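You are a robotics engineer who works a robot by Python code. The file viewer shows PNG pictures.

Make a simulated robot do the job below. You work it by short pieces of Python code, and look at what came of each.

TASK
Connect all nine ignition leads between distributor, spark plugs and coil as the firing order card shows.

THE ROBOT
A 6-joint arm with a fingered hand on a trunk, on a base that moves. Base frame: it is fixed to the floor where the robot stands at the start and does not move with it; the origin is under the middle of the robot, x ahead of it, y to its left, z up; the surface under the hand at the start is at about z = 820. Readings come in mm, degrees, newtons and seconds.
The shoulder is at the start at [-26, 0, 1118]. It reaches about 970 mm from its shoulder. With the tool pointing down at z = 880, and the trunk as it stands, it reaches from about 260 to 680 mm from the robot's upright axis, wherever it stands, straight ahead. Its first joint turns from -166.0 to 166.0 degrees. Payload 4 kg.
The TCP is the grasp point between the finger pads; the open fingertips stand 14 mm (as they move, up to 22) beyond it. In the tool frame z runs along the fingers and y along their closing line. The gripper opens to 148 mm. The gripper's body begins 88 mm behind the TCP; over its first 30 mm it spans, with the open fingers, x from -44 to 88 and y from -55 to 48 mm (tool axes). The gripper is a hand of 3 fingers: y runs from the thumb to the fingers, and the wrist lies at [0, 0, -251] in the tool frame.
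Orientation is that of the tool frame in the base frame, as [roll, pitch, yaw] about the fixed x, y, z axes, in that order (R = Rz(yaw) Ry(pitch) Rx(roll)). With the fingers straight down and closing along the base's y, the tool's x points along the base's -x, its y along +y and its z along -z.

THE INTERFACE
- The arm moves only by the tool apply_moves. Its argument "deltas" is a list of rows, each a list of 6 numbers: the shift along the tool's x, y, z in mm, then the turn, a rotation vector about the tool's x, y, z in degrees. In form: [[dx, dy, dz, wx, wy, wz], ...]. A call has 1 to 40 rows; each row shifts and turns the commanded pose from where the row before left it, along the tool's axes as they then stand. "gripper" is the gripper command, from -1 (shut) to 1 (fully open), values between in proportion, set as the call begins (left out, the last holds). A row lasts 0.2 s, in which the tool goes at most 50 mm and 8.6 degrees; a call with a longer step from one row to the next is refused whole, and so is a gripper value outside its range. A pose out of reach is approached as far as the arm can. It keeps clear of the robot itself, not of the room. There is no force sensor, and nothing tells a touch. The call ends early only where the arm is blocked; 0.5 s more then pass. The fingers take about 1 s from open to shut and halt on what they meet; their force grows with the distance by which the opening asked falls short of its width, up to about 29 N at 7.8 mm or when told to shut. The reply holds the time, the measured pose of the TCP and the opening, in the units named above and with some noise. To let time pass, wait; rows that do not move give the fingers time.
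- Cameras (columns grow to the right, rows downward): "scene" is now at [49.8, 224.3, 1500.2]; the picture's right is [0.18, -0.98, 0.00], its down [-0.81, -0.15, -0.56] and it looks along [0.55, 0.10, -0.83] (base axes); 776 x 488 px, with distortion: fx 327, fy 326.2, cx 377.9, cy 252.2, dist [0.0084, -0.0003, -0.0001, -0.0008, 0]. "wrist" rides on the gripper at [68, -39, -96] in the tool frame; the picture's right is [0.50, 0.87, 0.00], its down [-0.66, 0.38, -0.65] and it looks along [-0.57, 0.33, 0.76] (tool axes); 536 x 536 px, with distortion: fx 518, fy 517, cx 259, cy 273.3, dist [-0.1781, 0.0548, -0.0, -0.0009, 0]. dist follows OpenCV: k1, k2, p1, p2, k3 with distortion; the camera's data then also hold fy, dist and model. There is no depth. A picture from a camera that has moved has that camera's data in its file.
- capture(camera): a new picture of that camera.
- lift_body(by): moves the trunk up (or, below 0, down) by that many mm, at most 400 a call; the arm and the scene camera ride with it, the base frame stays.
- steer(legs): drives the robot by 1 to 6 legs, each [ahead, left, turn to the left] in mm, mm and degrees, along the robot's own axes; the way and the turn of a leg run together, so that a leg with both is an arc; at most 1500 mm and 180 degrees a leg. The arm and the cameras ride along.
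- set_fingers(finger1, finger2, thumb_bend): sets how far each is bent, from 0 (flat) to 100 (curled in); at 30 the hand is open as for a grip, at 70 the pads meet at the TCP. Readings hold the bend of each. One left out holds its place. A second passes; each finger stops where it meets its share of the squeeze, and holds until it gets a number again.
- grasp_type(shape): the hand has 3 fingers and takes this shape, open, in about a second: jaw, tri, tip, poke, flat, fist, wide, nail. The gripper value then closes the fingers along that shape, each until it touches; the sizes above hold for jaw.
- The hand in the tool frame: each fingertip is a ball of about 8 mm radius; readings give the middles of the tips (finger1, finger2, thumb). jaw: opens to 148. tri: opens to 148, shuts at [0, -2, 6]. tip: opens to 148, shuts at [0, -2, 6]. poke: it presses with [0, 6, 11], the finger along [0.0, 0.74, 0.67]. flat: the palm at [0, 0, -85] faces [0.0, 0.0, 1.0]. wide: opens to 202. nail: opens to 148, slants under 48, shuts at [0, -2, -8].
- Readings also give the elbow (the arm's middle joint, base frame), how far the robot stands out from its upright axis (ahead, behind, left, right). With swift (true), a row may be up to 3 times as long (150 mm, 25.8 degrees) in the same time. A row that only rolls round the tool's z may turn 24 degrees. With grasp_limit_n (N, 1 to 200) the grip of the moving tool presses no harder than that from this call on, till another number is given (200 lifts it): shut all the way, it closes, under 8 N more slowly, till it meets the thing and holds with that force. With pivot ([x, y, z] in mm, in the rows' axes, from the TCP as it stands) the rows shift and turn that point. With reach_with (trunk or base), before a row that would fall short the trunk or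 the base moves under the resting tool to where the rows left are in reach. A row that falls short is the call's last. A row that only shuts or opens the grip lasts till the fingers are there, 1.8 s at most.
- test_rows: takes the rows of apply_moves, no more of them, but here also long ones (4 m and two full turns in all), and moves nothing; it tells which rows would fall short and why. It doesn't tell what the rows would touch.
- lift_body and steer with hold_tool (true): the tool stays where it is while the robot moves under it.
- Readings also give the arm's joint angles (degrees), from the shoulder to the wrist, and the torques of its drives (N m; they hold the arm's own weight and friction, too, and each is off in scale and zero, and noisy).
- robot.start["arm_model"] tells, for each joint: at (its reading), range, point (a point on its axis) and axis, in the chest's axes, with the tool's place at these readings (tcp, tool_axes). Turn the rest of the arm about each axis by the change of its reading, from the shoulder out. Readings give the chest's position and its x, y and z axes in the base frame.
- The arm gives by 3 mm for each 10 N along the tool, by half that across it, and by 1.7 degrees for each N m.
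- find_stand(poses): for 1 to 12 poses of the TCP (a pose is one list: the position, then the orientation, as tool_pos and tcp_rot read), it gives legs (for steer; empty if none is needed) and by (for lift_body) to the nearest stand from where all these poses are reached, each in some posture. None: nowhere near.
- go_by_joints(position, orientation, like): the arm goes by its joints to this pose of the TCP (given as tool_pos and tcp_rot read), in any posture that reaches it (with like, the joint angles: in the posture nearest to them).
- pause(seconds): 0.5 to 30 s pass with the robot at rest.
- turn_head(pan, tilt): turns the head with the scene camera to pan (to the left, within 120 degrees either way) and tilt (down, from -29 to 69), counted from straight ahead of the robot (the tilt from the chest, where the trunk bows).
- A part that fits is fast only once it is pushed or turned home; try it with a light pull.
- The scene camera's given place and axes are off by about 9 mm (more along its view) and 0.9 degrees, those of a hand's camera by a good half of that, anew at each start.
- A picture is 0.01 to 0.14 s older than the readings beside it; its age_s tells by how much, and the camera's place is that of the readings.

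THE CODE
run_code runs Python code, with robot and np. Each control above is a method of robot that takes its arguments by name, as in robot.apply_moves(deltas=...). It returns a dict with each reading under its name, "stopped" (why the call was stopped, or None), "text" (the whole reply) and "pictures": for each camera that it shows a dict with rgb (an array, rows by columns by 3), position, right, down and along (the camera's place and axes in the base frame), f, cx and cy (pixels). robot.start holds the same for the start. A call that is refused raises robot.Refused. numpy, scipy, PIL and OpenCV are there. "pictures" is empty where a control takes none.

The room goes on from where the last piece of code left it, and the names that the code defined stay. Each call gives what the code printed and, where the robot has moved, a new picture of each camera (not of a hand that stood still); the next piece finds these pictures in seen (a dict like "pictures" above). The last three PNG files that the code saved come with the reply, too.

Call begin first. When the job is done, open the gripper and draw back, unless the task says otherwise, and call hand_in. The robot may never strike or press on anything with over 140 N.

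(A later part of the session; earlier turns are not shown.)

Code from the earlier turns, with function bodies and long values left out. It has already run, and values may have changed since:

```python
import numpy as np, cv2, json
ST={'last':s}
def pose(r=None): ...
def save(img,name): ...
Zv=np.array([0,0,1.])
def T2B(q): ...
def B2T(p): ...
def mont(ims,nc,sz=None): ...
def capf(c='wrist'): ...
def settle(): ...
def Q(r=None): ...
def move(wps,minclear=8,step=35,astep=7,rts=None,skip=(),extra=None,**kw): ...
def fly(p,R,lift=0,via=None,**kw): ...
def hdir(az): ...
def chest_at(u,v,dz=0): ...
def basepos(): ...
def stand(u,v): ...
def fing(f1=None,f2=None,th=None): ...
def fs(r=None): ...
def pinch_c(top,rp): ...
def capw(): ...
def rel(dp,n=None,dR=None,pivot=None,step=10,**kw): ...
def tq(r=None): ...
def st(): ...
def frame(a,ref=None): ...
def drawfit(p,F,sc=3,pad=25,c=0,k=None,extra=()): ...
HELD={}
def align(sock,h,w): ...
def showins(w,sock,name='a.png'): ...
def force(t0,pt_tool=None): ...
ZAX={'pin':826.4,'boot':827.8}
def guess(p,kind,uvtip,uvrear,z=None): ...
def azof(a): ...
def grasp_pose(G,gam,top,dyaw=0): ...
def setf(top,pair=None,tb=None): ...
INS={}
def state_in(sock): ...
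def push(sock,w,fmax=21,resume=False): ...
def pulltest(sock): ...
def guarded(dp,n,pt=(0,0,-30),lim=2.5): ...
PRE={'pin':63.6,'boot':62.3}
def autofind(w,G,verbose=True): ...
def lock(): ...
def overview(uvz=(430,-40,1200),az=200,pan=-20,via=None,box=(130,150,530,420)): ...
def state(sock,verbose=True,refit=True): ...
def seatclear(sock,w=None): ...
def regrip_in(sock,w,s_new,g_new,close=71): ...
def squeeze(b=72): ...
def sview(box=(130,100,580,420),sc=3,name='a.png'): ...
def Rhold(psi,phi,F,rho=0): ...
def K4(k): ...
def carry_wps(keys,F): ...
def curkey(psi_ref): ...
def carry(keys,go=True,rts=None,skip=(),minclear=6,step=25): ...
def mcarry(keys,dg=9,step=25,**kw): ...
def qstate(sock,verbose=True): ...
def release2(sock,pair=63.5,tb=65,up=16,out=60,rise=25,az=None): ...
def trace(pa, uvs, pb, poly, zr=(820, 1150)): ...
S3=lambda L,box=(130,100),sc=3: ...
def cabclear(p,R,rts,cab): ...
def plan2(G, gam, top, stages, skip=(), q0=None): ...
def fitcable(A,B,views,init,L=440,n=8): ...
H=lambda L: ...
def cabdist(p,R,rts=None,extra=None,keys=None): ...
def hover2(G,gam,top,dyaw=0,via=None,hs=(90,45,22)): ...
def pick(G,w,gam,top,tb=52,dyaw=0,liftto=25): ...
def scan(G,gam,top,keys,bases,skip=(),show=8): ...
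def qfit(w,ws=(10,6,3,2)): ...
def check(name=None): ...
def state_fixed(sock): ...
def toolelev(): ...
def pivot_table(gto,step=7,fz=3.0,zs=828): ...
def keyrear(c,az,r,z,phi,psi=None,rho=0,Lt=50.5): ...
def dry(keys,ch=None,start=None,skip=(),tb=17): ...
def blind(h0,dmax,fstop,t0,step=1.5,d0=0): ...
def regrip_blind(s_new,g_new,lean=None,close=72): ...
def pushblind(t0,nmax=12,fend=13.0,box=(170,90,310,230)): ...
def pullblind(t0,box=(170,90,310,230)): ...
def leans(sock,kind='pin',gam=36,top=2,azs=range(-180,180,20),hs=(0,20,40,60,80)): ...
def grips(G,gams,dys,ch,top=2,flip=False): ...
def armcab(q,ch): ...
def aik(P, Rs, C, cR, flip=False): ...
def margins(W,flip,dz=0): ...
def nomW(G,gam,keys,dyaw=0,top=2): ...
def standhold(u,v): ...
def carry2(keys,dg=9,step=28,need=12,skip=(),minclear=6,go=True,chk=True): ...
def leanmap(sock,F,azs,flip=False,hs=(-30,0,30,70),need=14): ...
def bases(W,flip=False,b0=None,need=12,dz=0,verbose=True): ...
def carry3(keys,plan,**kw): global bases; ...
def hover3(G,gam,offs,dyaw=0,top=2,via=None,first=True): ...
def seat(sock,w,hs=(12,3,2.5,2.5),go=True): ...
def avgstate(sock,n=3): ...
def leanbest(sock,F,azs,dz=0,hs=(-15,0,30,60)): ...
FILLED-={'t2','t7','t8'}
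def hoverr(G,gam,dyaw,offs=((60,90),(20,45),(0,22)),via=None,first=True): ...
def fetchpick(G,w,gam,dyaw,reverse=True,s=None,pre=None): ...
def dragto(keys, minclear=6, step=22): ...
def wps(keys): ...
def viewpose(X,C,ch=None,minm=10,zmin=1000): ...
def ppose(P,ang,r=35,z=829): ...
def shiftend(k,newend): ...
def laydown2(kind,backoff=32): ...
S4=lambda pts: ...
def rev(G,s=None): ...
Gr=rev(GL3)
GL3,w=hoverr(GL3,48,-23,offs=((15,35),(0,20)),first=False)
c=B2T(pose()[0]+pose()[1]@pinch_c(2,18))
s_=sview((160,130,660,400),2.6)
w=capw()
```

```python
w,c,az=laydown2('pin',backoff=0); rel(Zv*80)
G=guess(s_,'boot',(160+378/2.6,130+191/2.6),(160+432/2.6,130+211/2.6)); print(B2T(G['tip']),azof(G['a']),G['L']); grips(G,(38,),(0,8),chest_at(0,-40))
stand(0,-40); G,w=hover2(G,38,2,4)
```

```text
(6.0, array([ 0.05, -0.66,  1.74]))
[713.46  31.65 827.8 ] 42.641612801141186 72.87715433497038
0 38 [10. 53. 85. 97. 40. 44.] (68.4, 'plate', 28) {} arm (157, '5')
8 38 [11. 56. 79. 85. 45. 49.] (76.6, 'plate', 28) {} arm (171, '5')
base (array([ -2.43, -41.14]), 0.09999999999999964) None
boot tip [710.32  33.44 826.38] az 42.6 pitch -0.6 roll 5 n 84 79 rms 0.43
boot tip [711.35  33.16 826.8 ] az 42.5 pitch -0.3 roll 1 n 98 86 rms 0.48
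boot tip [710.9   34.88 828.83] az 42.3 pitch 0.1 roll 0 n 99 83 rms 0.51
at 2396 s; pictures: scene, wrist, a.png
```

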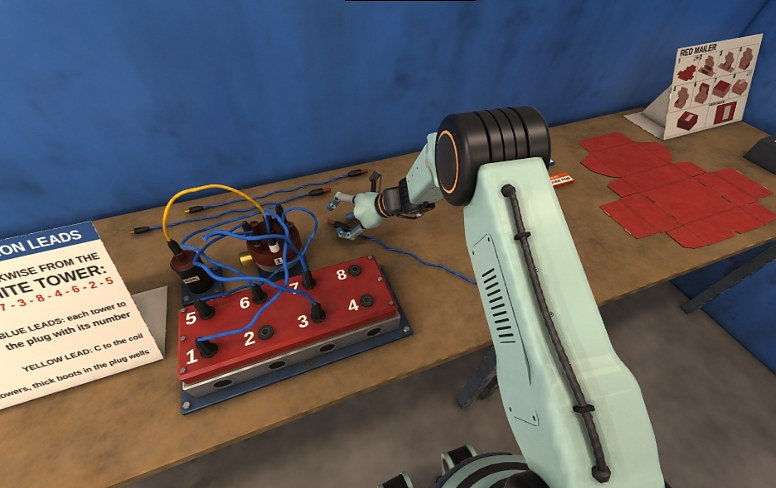

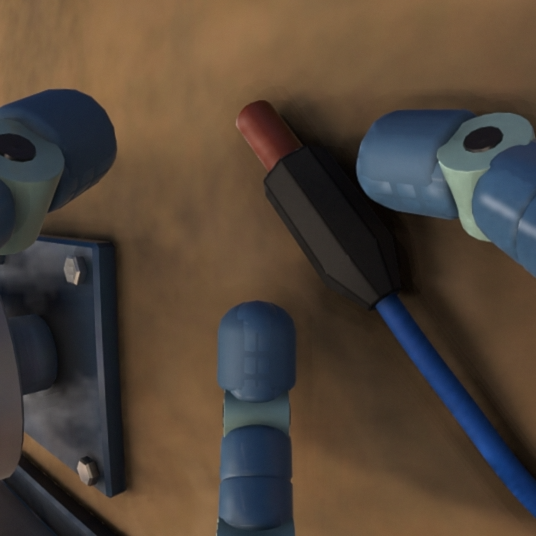

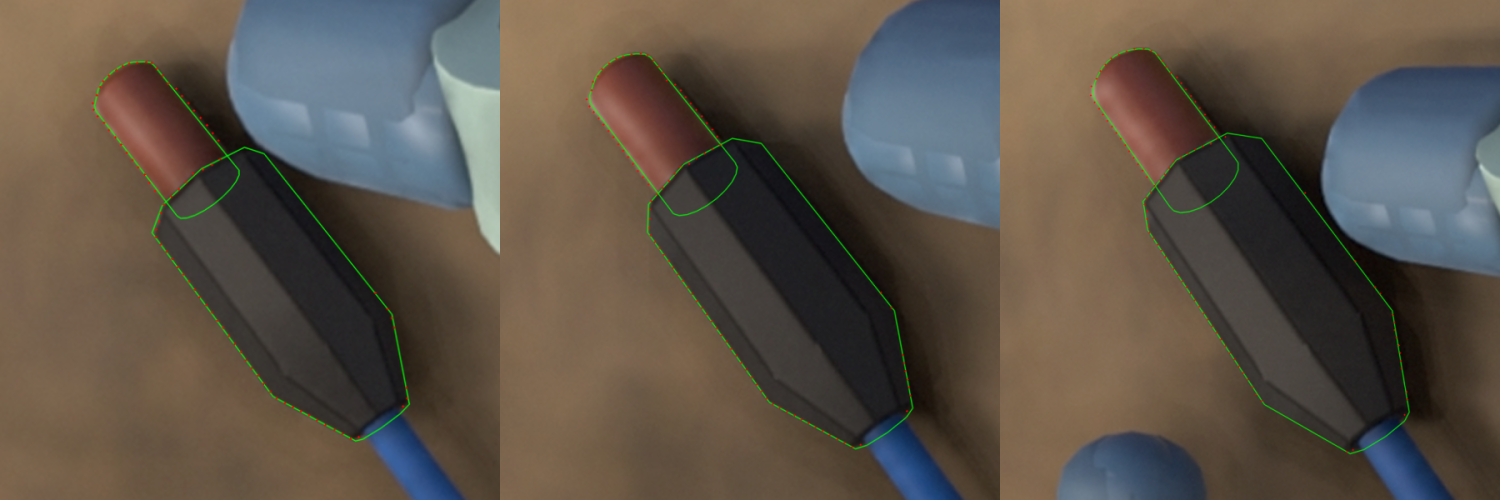

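```python
w=pick(G,w,38,2,dyaw=0); lock(); F,im=check()
ok=carry2([((660,10,960),46,5),((560,-10,1090),54,12)],dg=7); s_=sview((160,60,660,420),2.6)
```

```text
(65.6, 'plate', 28)
pre [23.53 22.74] touch after 5.0 [-0.64 -0.69  3.1 ] [22.97 22.74]
in hand: tip [ -0.65 -22.62  48.27] gam 39.7 yaw -5.8 s 49.4 off [-0.72  2.09] n 117 112 rms 0.35
bend [61.0, 67.0, 52.0] r [21.36 11.6  40.6 ] z [9.6 8.8 5.5] side [-3.21 -0.69  0.7 ] gap 38.3
thumb 68.7
anchored: tip moved [-0.09  0.35  0.27] gam 39.4 89 84 rms 0.39
  gam 39.4 yaw -5.9 s 49.4 off 2.2 84 90 side [-3.2 -0.7 -0.2] r [21.4 11.6 12.9]
wp 0-15 base [  0. -40.] margin 33 tool from [674.   2. 865.] q [ 9. 50. 88. 96. 39. 46.] -> [ 17.  13. 100.  48.  56.  92.]
  gam 40.7 yaw -6.2 s 49.4 off 2.2 84 92 side [-3.2 -0.7 -0.2] r [21.4 11.6 12.9]
  gam 41.6 yaw -6.1 s 49.3 off 2.2 75 89 side [-3.2 -0.7 -0.2] r [21.4 11.6 12.9]
at 2417 s; pictures: scene, wrist, b.png, a.png
```

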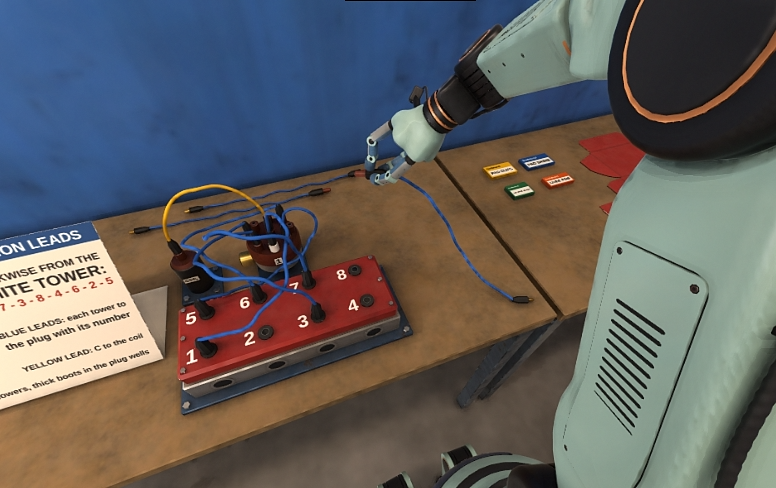

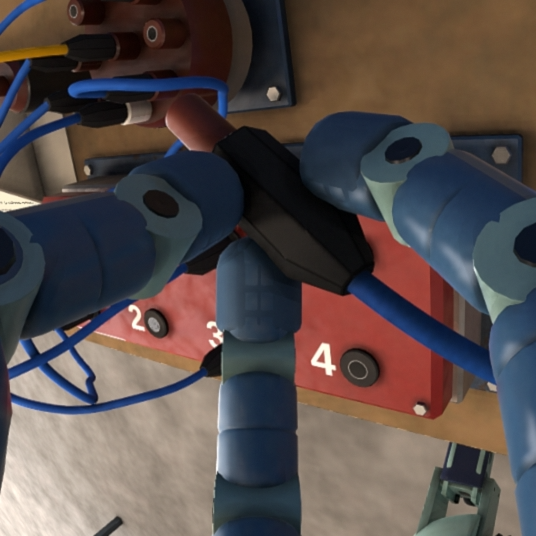

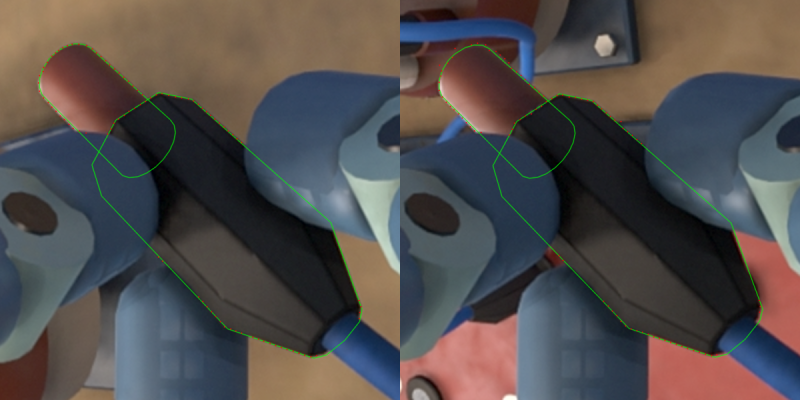

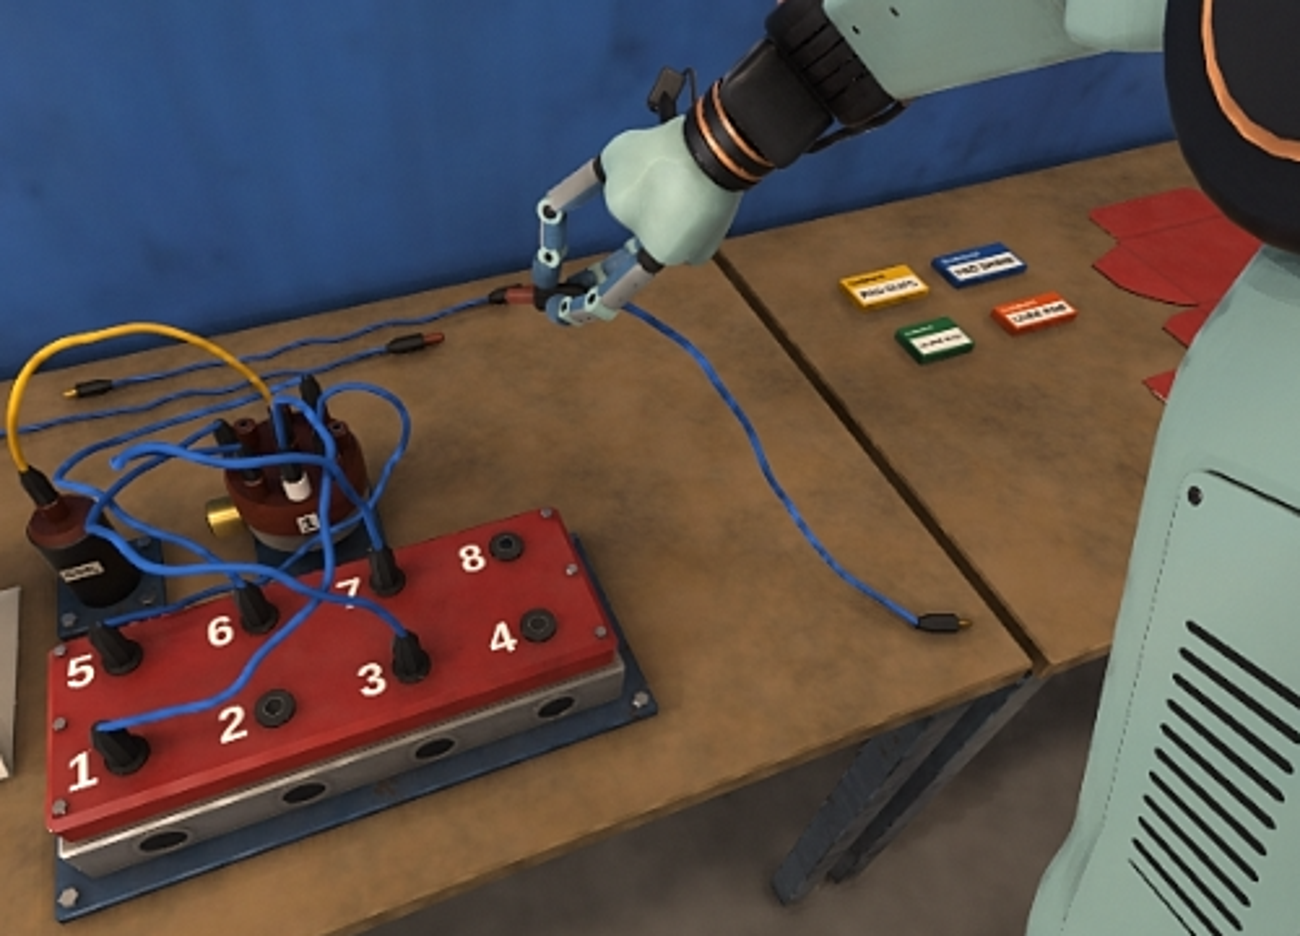

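```python
ks=[((430,10,1085),70,18,10),((320,80,1060),88,35,35),((315,185,1030),88,65,42),((365,235,1020),82,85,42),((377,231,975),80,90,42),((377,231,944),80,90,42),((377,231,897),80,90,42)]
o=carry2(ks,go=False); dry(ks[:-1],ch=chest_at(*o[-1][2]))
```

```text
wp 0-3 base [  0. -40.] margin 49 tool from [ 530.  -45. 1113.] q [ 17.  13. 100.  49.  56.  92.] -> [ 17.   9. 105.  46.  55.  86.]
wp 2-36 base [-120.   40.] margin 20 tool from [ 496.  -41. 1113.] q [21. 30. 72. 42. 67. 93.] -> [-39.  37.  94. -54.  63. 141.]
[ 430   10 1085] (70, 18, 10) True 46.7 (149.1, 'head', -1) 34.3 [22. 17. 91. 38. 63. 75.] {}
[ 320   80 1060] (88, 35, 35) True 24.7 (57.8, 'head', -1) 4.2 [ 12.  -4. 122.  37.  39.  40.] {}
[ 315  185 1030] (88, 65, 42) True 22.7 (37.0, 'head', -1) 8.8 [-28.  -0. 121. -40.  39. 122.] {}
[ 365  235 1020] (82, 85, 42) True 28.6 (25.1, 'head', -1) 3.8 [-40.  22.  96. -48.  67. 131.] {3: (11, 0)}
[377 231 975] (80, 90, 42) True 38.2 (39.8, 'head', -1) 1.4 [-40.  30.  92. -51.  69. 134.] {1: (12, 44), 3: (-1, 4)}
[377 231 944] (80, 90, 42) True 35.2 (19.9, 'w2', 43) 0.8 [-40.  33.  93. -52.  67. 137.] {1: (-2, 17), 3: (3, 4)}
at 2417 s; pictures: none, as the robot has not moved
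```

```python
standhold(-70,0)
ok=carry3(ks[:4],[(0,9,(-70.,0.)),(8,99,(-120.,50.))],dg=8); s_=sview((160,130,560,420),3)
```

```text
base [-68.  -2.] tool moved [ 0.3 -0.4  0. ] None
  gam 40.9 yaw -5.9 s 49.4 off 2.2 84 92 side [-3.2 -0.7 -0.2] r [21.4 11.6 12.9]
   base [-124.   51.] tool moved [-0.8  0.3  1.5] None
  gam 44.6 yaw -4.9 s 49.6 off 2.3 91 96 side [-3.2 -1.6 -0.5] r [21.4 11.7 12.1]
  gam 45.0 yaw -4.2 s 49.6 off 2.6 89 95 side [-3.2 -1.6  0.1] r [21.4 11.7 10.7]
  gam 46.6 yaw -2.9 s 49.4 off 2.8 84 94 side [-3.2 -1.6  0.1] r [21.4 11.7 10.7]
at 2434 s; pictures: scene, wrist, b.png, a.png
```

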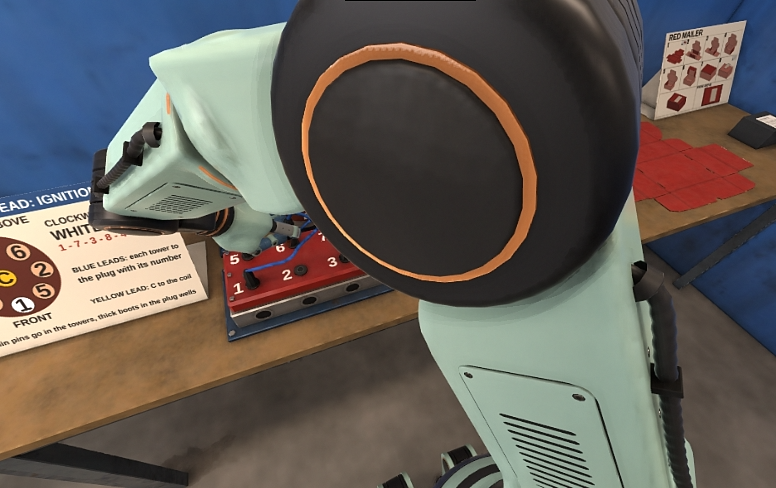

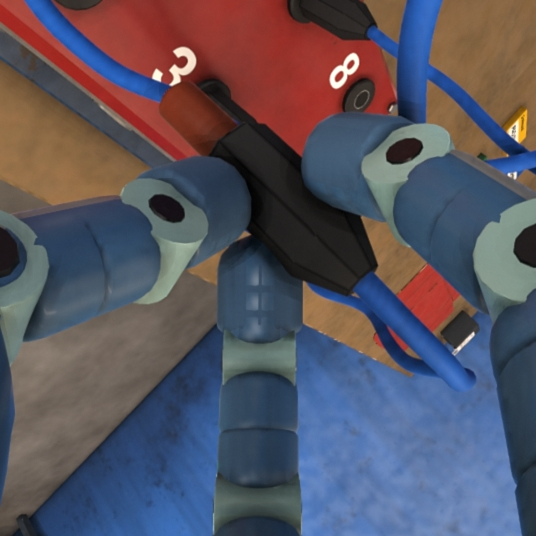

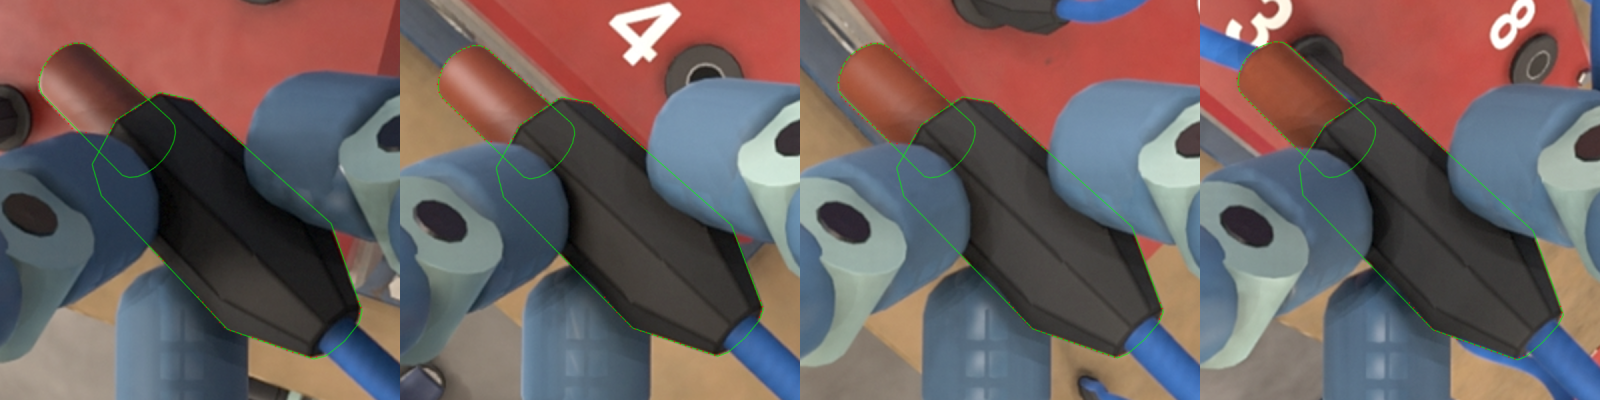

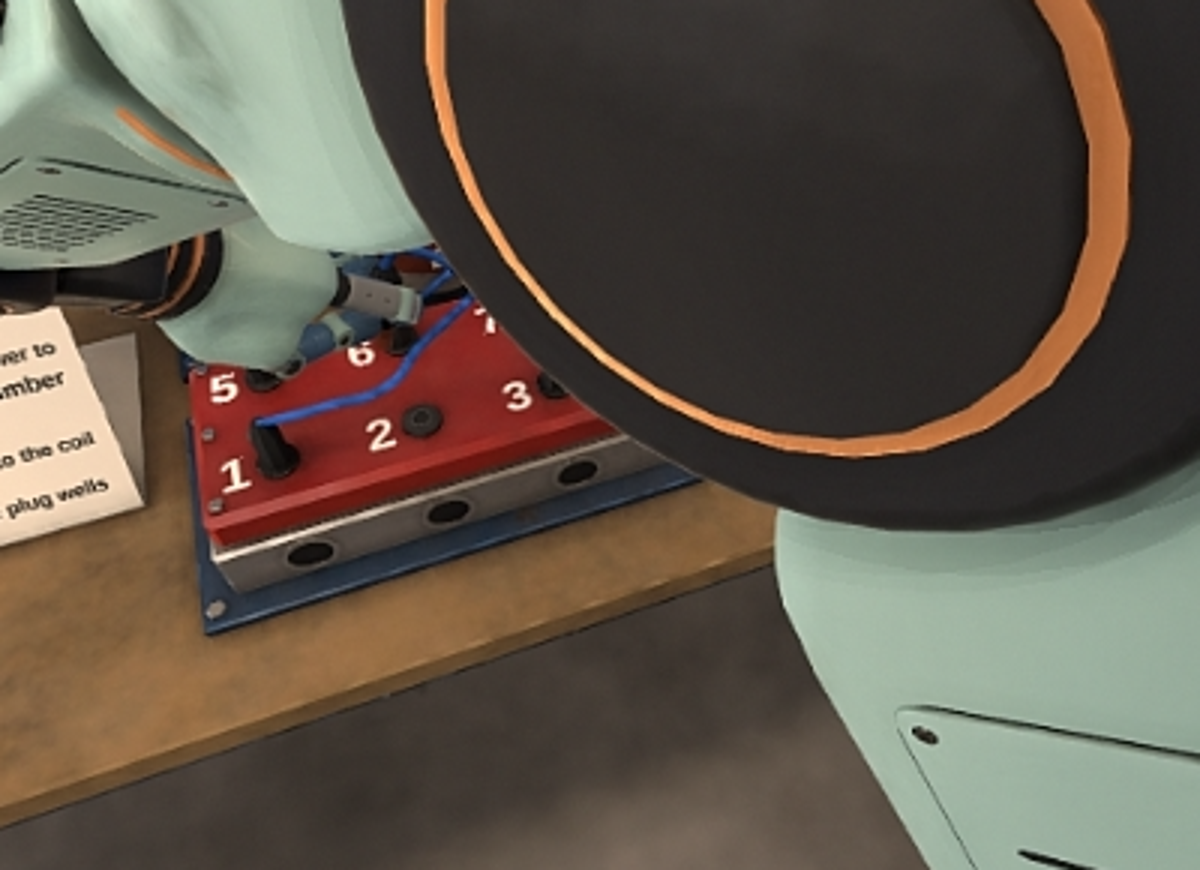

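```python
ok=carry3([((377,231,975),80,90,48),((377,231,946),80,90,50)],[(0,99,tuple(basepos()[0]))],chk=False,minclear=2); w=qstate('w2'); ims=[w['rgb']]
for h in (6,2.5,2.5):
    if not (HELD['F']['inl']>0.7*HELD['F']['n'] and w['nr']>0): print('bad view'); break
    if h<3 and np.linalg.norm(w['e'][:2])<0.9 and np.linalg.norm(w['aw'][:2])<0.035 and w['e'][2]<5: break
    align('w2',h,w); w=qstate('w2')
if np.linalg.norm(w['e'][:2])<1.3 and w['e'][2]<5 and w['nr']>0:
    INS.update(t0=tq(),F0=HELD['F']); d,dep,Fo=blind(w['e'][2],11,6,INS['t0'],step=2.5); w=state_in('w2'); print(B2T(w['e']))
save(mont(ims+[w['rgb']],2,(536,536)),'a.png'); fs()
```

```text
g 47.0 yaw -1.9 s 49.5 off 3.3 92 97 e [-1.46 -1.24 21.39] tilt [0.38 0.97] rings 1 cpu 1.0 0.1
g 46.6 yaw -2.0 s 49.5 off 3.1 91 96 e [-0.62 -1.07  5.24] tilt [ 0.23 -0.32] rings 1 cpu 1.0 0.1
g 46.8 yaw -1.9 s 49.5 off 3.2 85 95 e [-0.25  2.4   3.39] tilt [ 0.24 -0.21] rings 1 cpu 1.0 0.1
g 46.8 yaw -1.8 s 49.5 off 3.3 85 94 e [ 0.27 -1.15  2.16] tilt [0.38 0.07] rings 1 cpu 1.1 0.1
2.5/0.3:0.1N(0.1,-0.0) 5.0/2.8:0.2N(-0.1,-0.0) 7.5/5.2:0.4N(-0.1,-0.2) 10.0/7.7:0.3N(-0.2,-0.5) 12.5/9.5:1.8N(-0.1,-0.3) 15.0/11.0:4.1N(-0.0,-0.0) 17.5/13.8:3.3N(0.2,-0.5)
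[  0.84  -1.04 -11.85]
bend [61.0, 67.0, 68.0] r [21.55 11.65 12.1 ] z [9.1 8.6 6.6] side [-2.28 -1.59  0.7 ] gap 14.5
at 2448 s; pictures: scene, wrist, a.png
```

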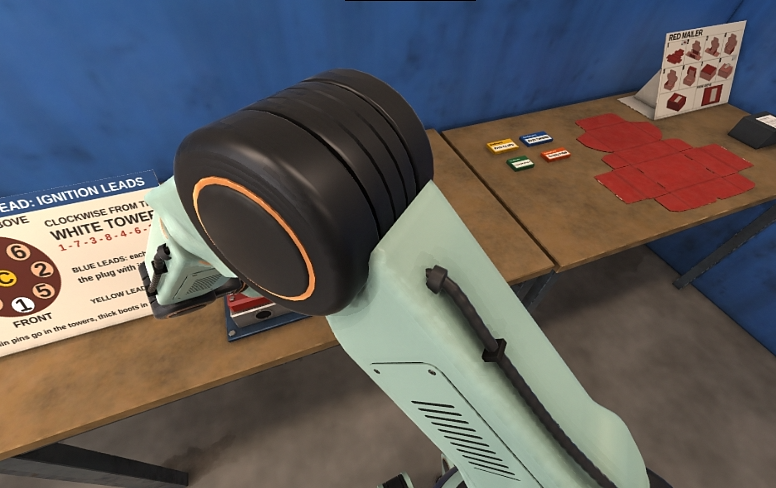

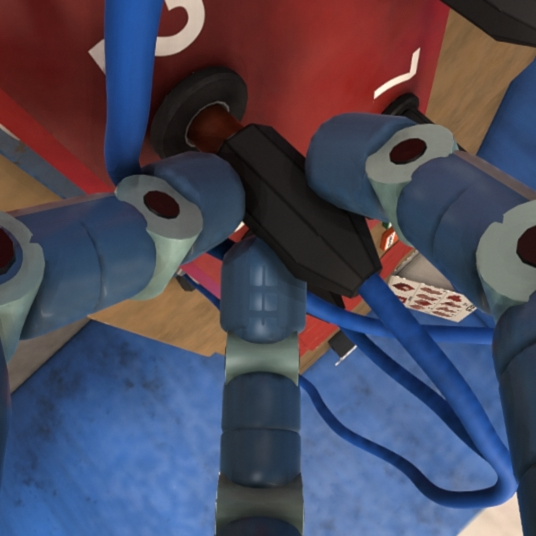

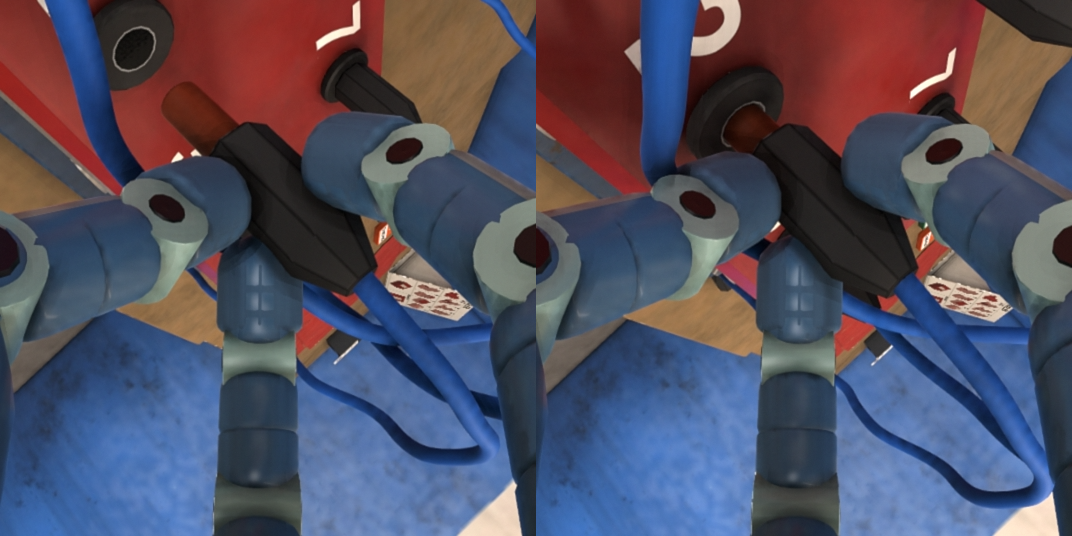

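```python
rel([0,0,-4]); settle(); print(force(INS['t0'])); rel([0,0,1.2]); settle(); w=state_in('w2'); print(B2T(w['e']),force(INS['t0']))
fing(59.5,60,64); settle(); _P=PRE['boot']; PRE['boot']=59.7
w=regrip_in('w2',w,54,33,close=70.5); PRE['boot']=_P; save(showins(w,'w2',None),'a.png'); p,R=pose(); print((np.array(ST['last']['fingertips'])@R.T+p)[:,2])
```

```text
[ 0.1  -0.57  4.92]
[  0.6   -1.44 -16.06] [-0.74 -0.57  2.15]
shift [4.67 2.31 3.16] (17.0, 'w2', 16)
bend [64.0, 63.0, 63.0] r [16.65 17.18 18.7 ] z [ 9.8 10.4  6.3] side [-0.96  1.84 -0.8 ] gap 15.2
e [  0.69  -2.1  -18.32] g 33.2 s 54.2 42 48 F [-0.16 -0.19  6.22]
[962.41 961.63 950.99]
at 2456 s; pictures: scene, wrist, a.png
```

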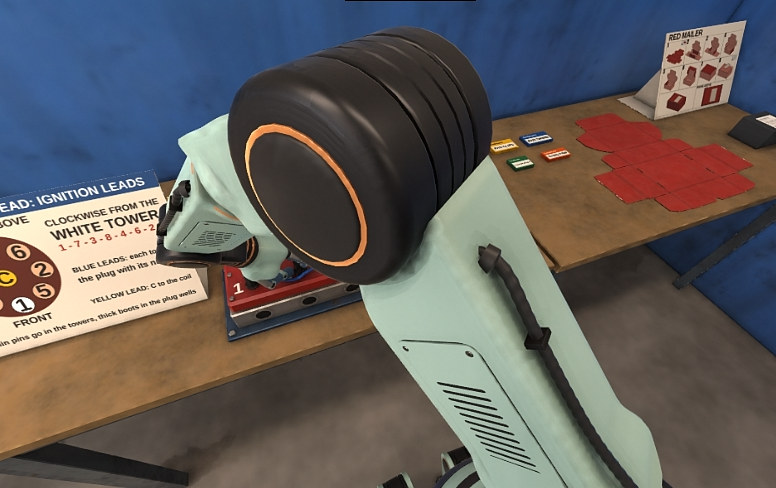

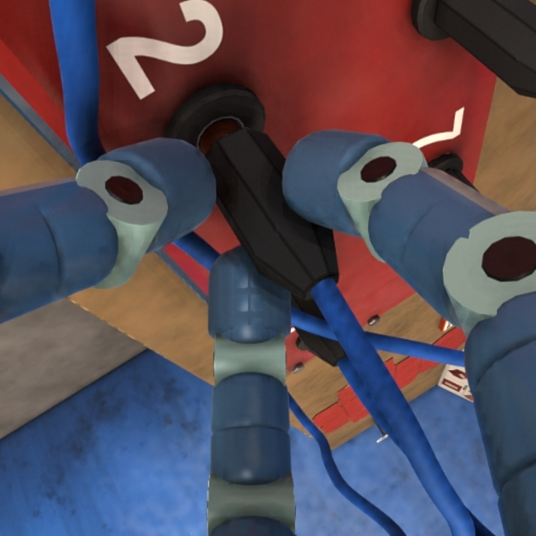

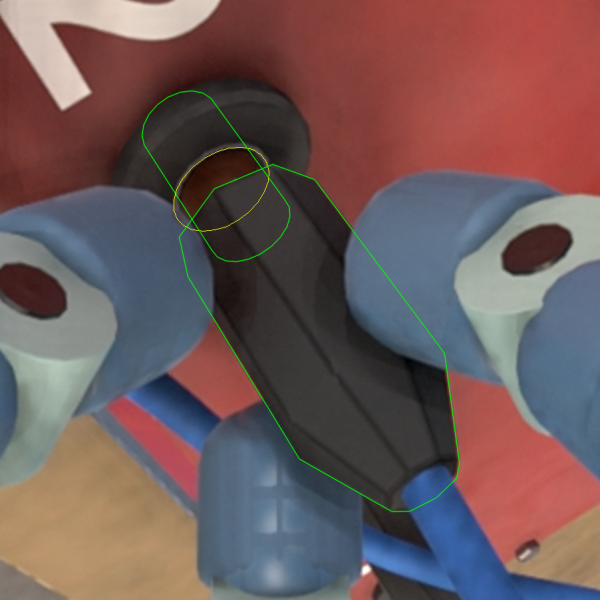

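```python
w=push('w2',w,resume=True)
if INS['home']: ok=pulltest('w2')
```

```text
HOME
18.5:9.2N(0.5) 19.5:10.5N(0.3) 20.9:9.0N(0.3) 22.3:8.9N(0.3) 23.9:8.9N(0.7) 25.4:10.6N(0.6) 25.2:12.9N(0.8)
F [-0.59  0.5  12.87] e [  0.07   0.02 -25.24] g 33.6 s 52.4 29 31 rings 0
bend [64.0, 62.0, 63.0] r [15.81 18.4  18.7 ] z [ 9.9 10.7  6.3] side [-0.81  0.93 -0.8 ] gap 15.6
pull 25.3:8.0N 24.9:2.6N 25.3:-2.7N 24.3:-4.7N holds | now 26.0:4.6N
at 2469 s; pictures: scene, wrist, b.png
```

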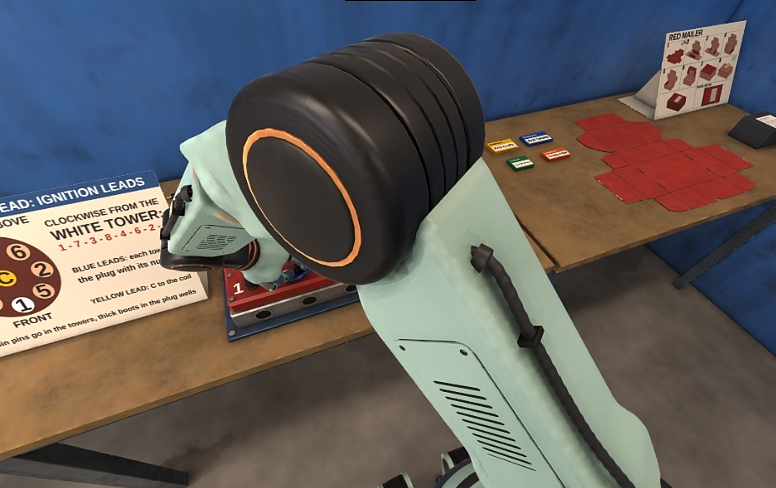

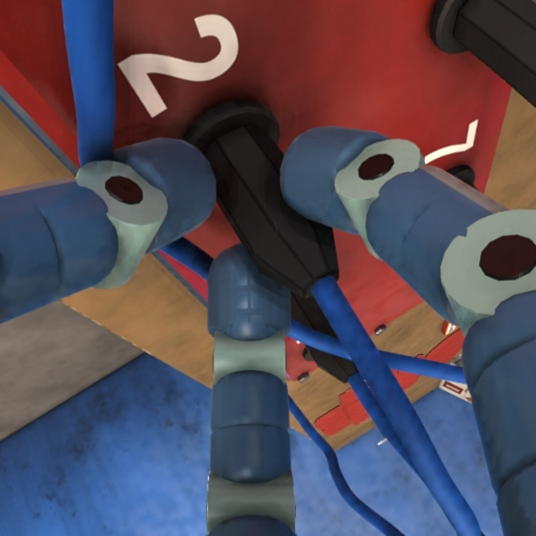

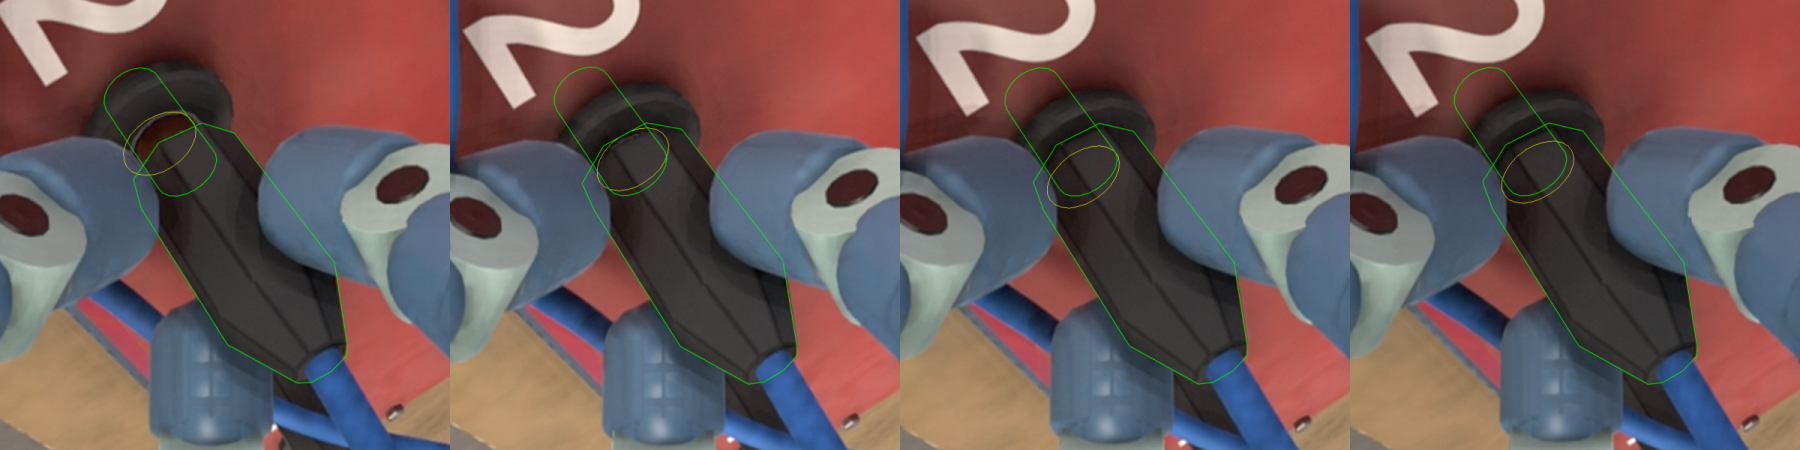

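```python
rel([0,0,1.2]); fing(60,60,62); settle(); FILLED.add('w2'); HELD.pop('F',None); p,R=pose(); ims=[]
a=guarded(Zv*10,2,lim=4)
for k in range(3):
    if a: a=guarded(-R[:,2]*30+T2B([-10,0,3]),2,lim=4); ims.append(capw()['rgb'])
save(mont(ims,3,(450,450)),'b.png'); print(a,B2T(pose()[0]))
if a: rel(T2B([-30,0,90]))
```

```text
True [ 307.81  282.36 1053.3 ]
at 2483 s; pictures: scene, wrist, b.png
```

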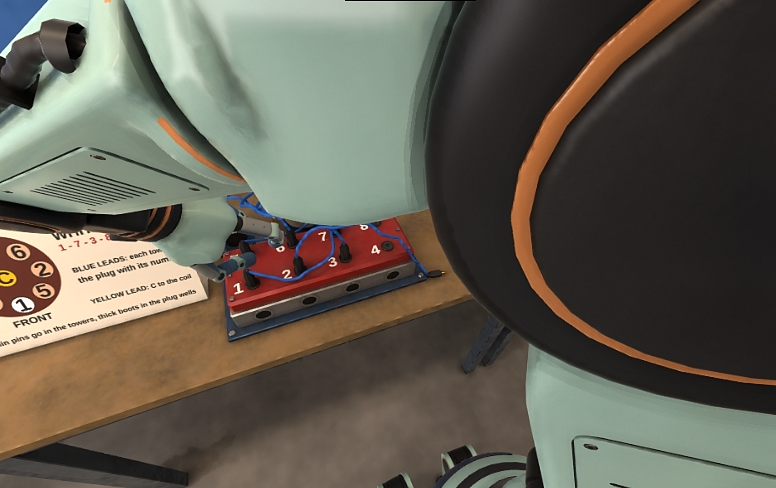

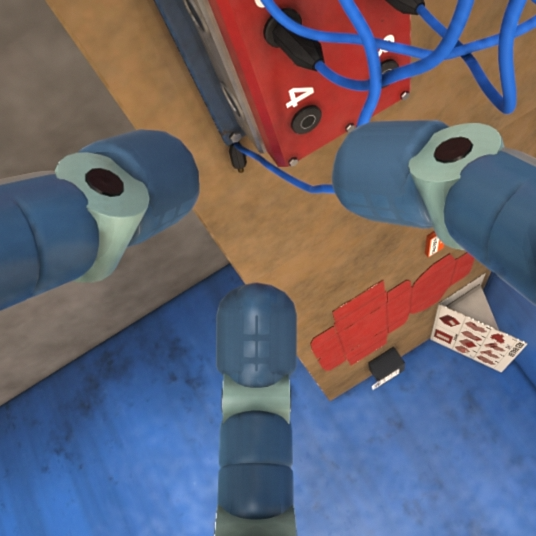

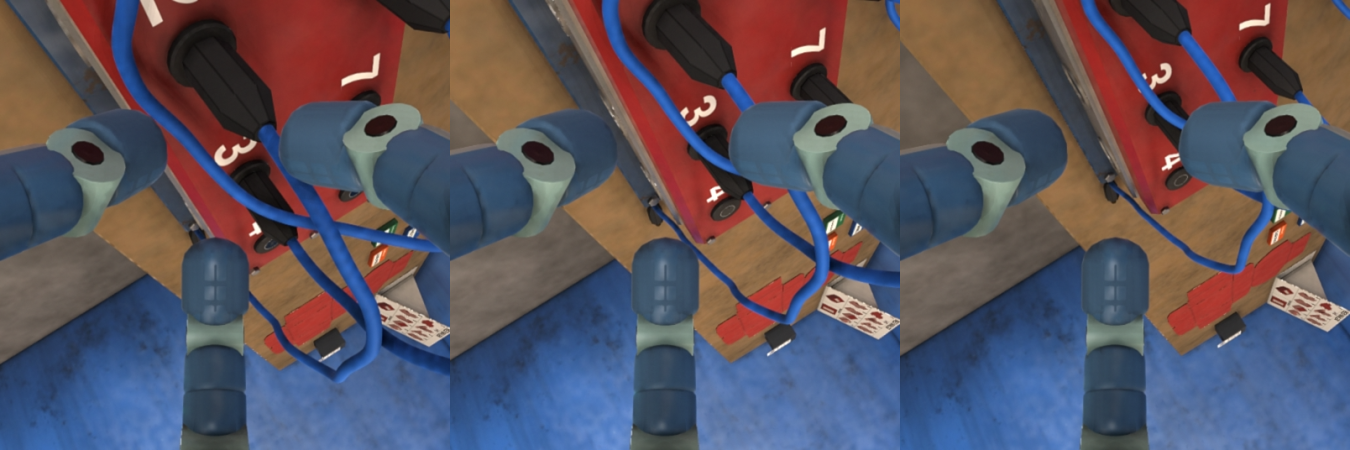

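```python
s_=capf('scene'); G=guess(s_,'pin',(445,272),(426,275)); print(B2T(G['tip']),azof(G['a']),G['L'])
rel(Zv*50); stand(-130,-40)
Gr=rev(G); p,R=grasp_pose(Gr,42,2,0); setf(2,52,52)
fly(p+Zv*110-Gr['a']*60,R,via=[T2B([260,20,1190]),T2B([290,-170,1100])],step=30); settle(); w=capw(); sA=sview((250,170,550,370),4)
G=autofind(w,G); save(drawfit(w,G,k=0),'b.png')
```

```text
[ 317.69 -104.93  826.4 ] -99.97140147954141 49.470286017050306
Traceback (most recent call last):
  File "code287", line 2, in <module>
    rel(Zv*50); stand(-130,-40)
                ~~~~~^^^^^^^^^^
  File "code23", line 9, in stand
    if worst[0]<15: raise Unsafe('stand '+str(worst))
                    ^^^^^^^^^^^^^^^^^^^^^^^^^^^^^^^^^
Unsafe: stand (-4.6, 'head', -1)
at 2485 s; pictures: scene, wrist
```

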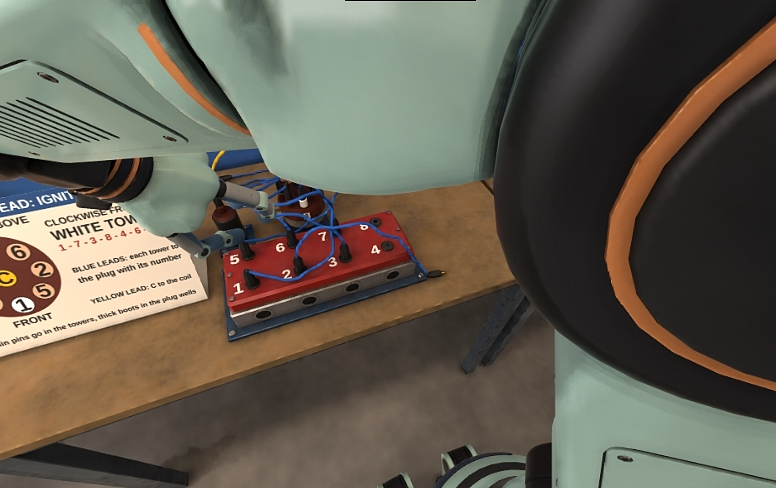

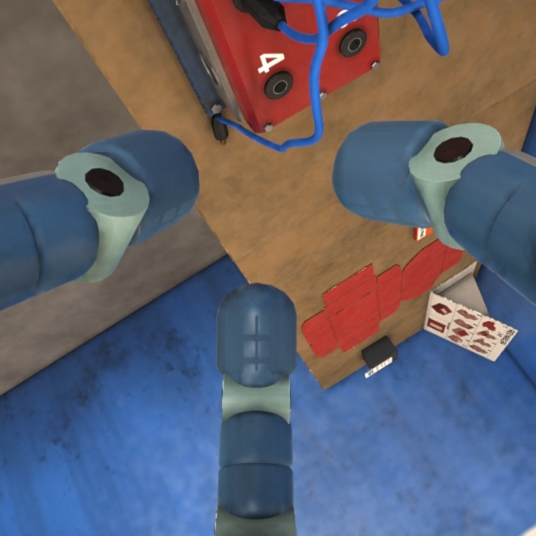

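```python
p0,R0=pose(); move([(p0+T2B([40,-130,0]),R0)],minclear=-6); print(Q().round(0)); stand(-130,-40)
Gr=rev(G); p,R=grasp_pose(Gr,42,2,0); setf(2,52,52)
fly(p+Zv*110-Gr['a']*60,R,via=[T2B([290,-60,1190]),T2B([300,-190,1100])],step=30); settle(); w=capw(); sA=sview((250,170,550,370),4)
G=autofind(w,G); save(drawfit(w,G,k=0),'b.png')
```

```text
[-31.   2. 100. -39.  71.  95.]
base (array([-127.18,  -35.5 ]), -0.40000000000000036) None
pin tip [ 319.3  -107.08  827.4 ] az -96.2 pitch 1.7 roll 6 n 50 35 rms 0.80
at 2493 s; pictures: scene, wrist, a.png, b.png
```

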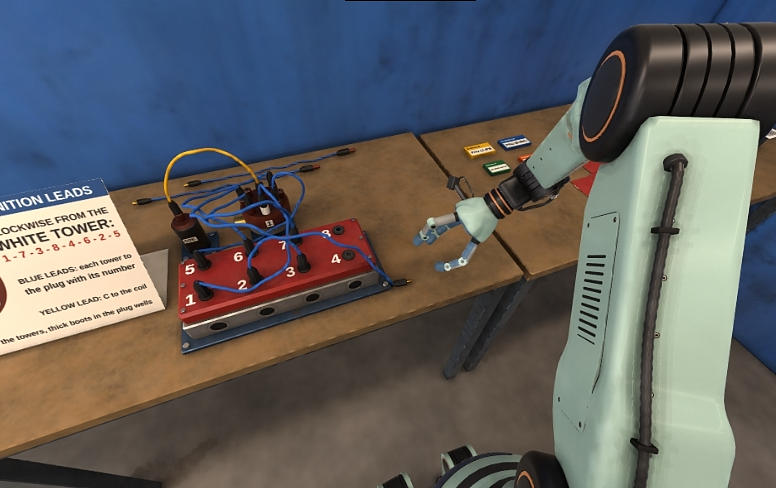

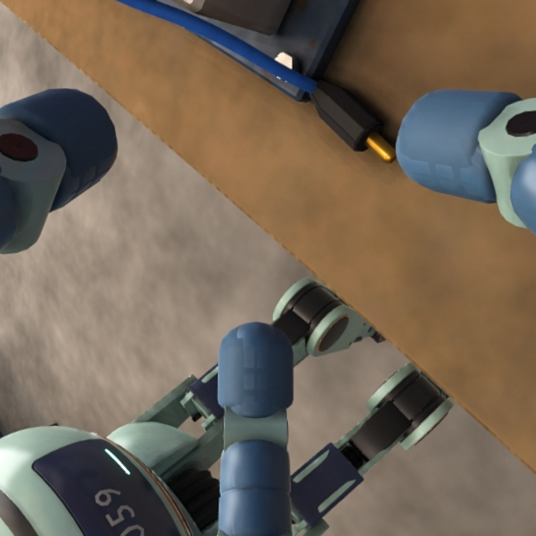

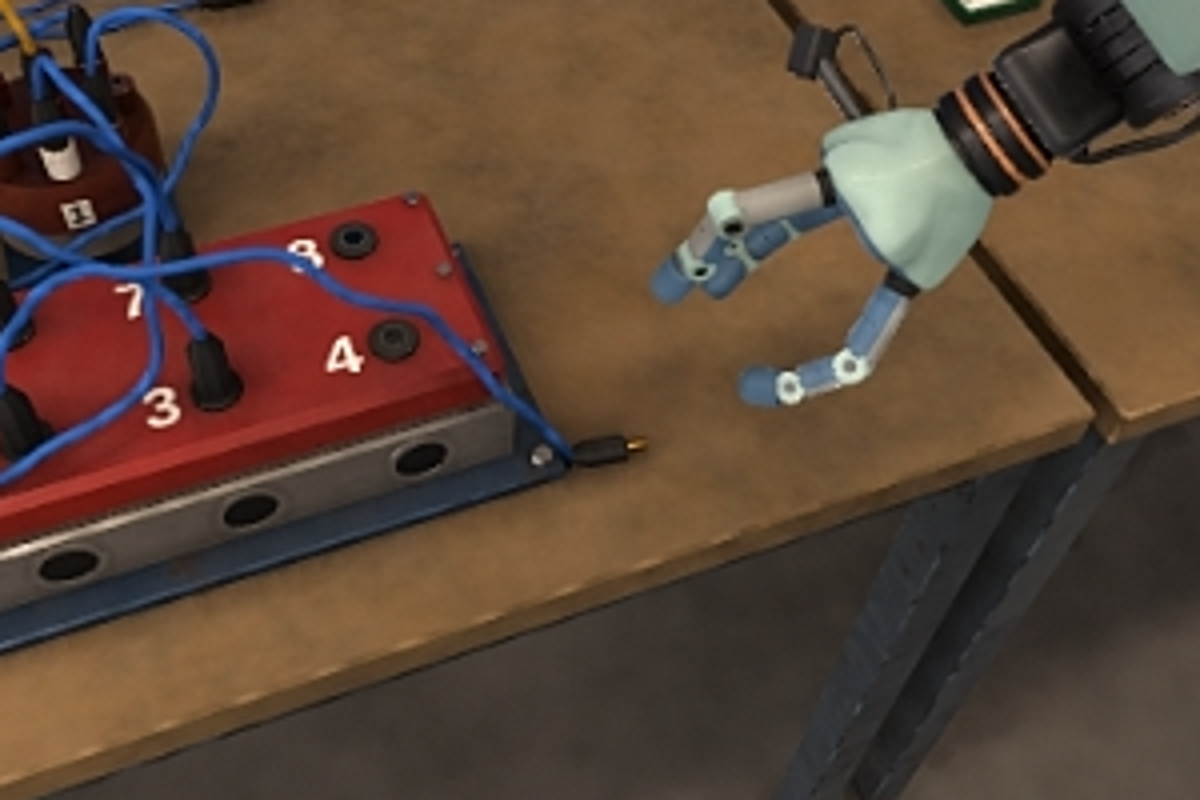

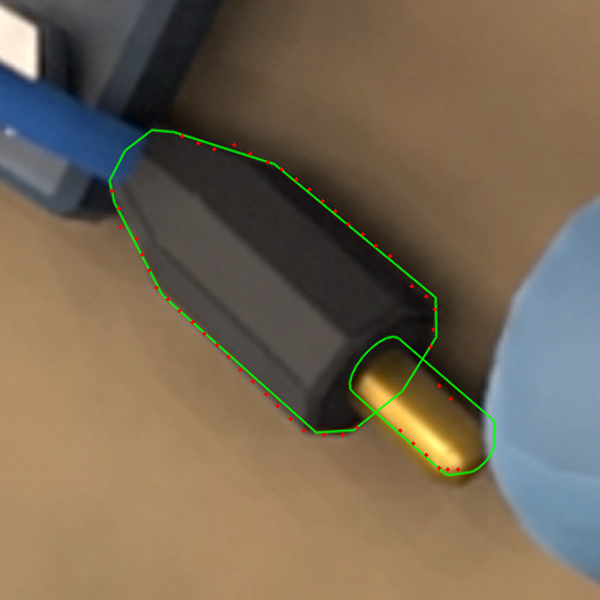

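```python
G,w=hoverr(G,39,0,offs=((35,45),(12,22)),first=False)
```

```text
pin tip [ 317.45 -105.67  827.66] az -99.2 pitch -0.3 roll 1 n 64 56 rms 0.68
pin tip [ 317.44 -106.05  827.25] az -98.7 pitch 1.3 roll -1 n 72 64 rms 0.65
at 2499 s; pictures: scene, wrist, a.png
```

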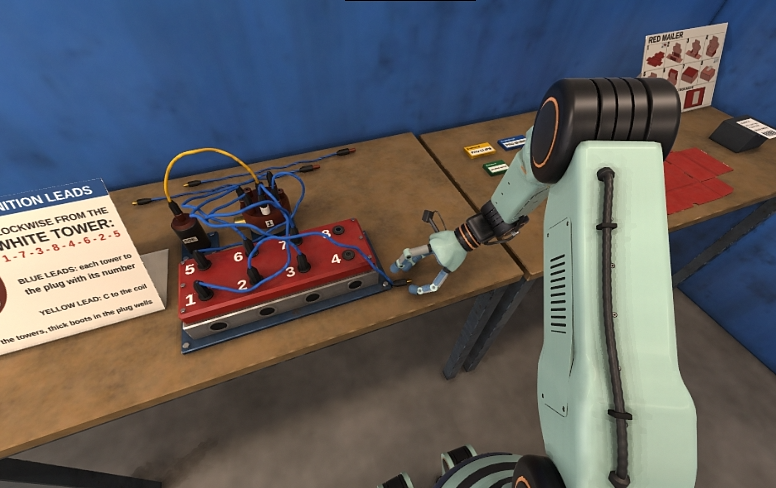

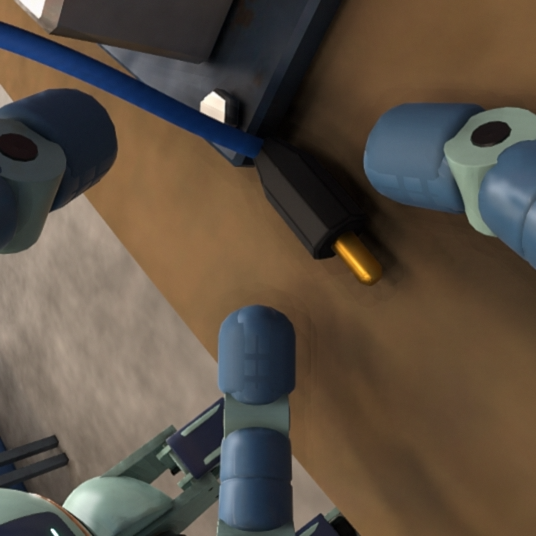

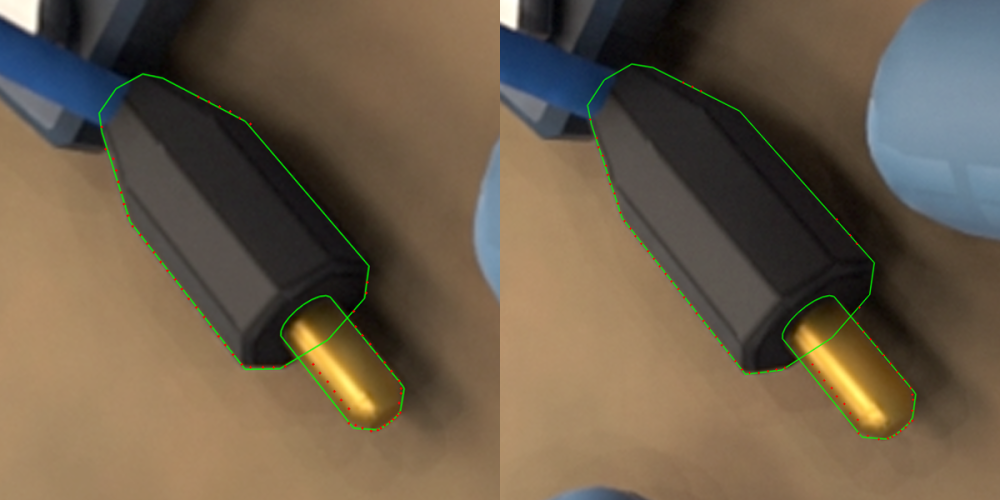

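```python
w=fetchpick(G,w,39,0,s=25.5,pre=63.3); t0=tq()
dragto([(300,-120,846,8),(289,-142,843,19)]); print(force(t0,(0,0,0))); sA=sview((250,170,550,370),4,'b.png')
w,c,az=laydown2('pin',backoff=25)
G=dict(kind='pin',tip=np.r_[(c-hdir(az)*25)[:2],ZAX['pin']],a=-hdir(az),z=ZAX['pin']); G['M']=frame(G['a']); G=autofind(w,G); save(drawfit(w,G,k=0),'a.png')
```

```text
(20.8, 'engine', 16)
touch after 7.0 [0.16 1.34 4.89] [22.88 21.91 41.2 ]
bend [67.0, 67.0, 52.0] r [13.4  13.35 41.8 ] z [7.4 7.1 6.1] side [-4.39  4.48 -0.1 ] gap 31.5
reach 152.0 J5 67.0 arm (361, '3') q [31. 52. 88. 40. 78. 22.]
[-0.24  1.33 -1.16]
(6.0, array([0.08, 0.03, 2.68]))
pin tip [ 292.64 -165.62  827.59] az -83.3 pitch -0.0 roll -1 n 92 81 rms 0.62
at 2530 s; pictures: scene, wrist, b.png, a.png
```

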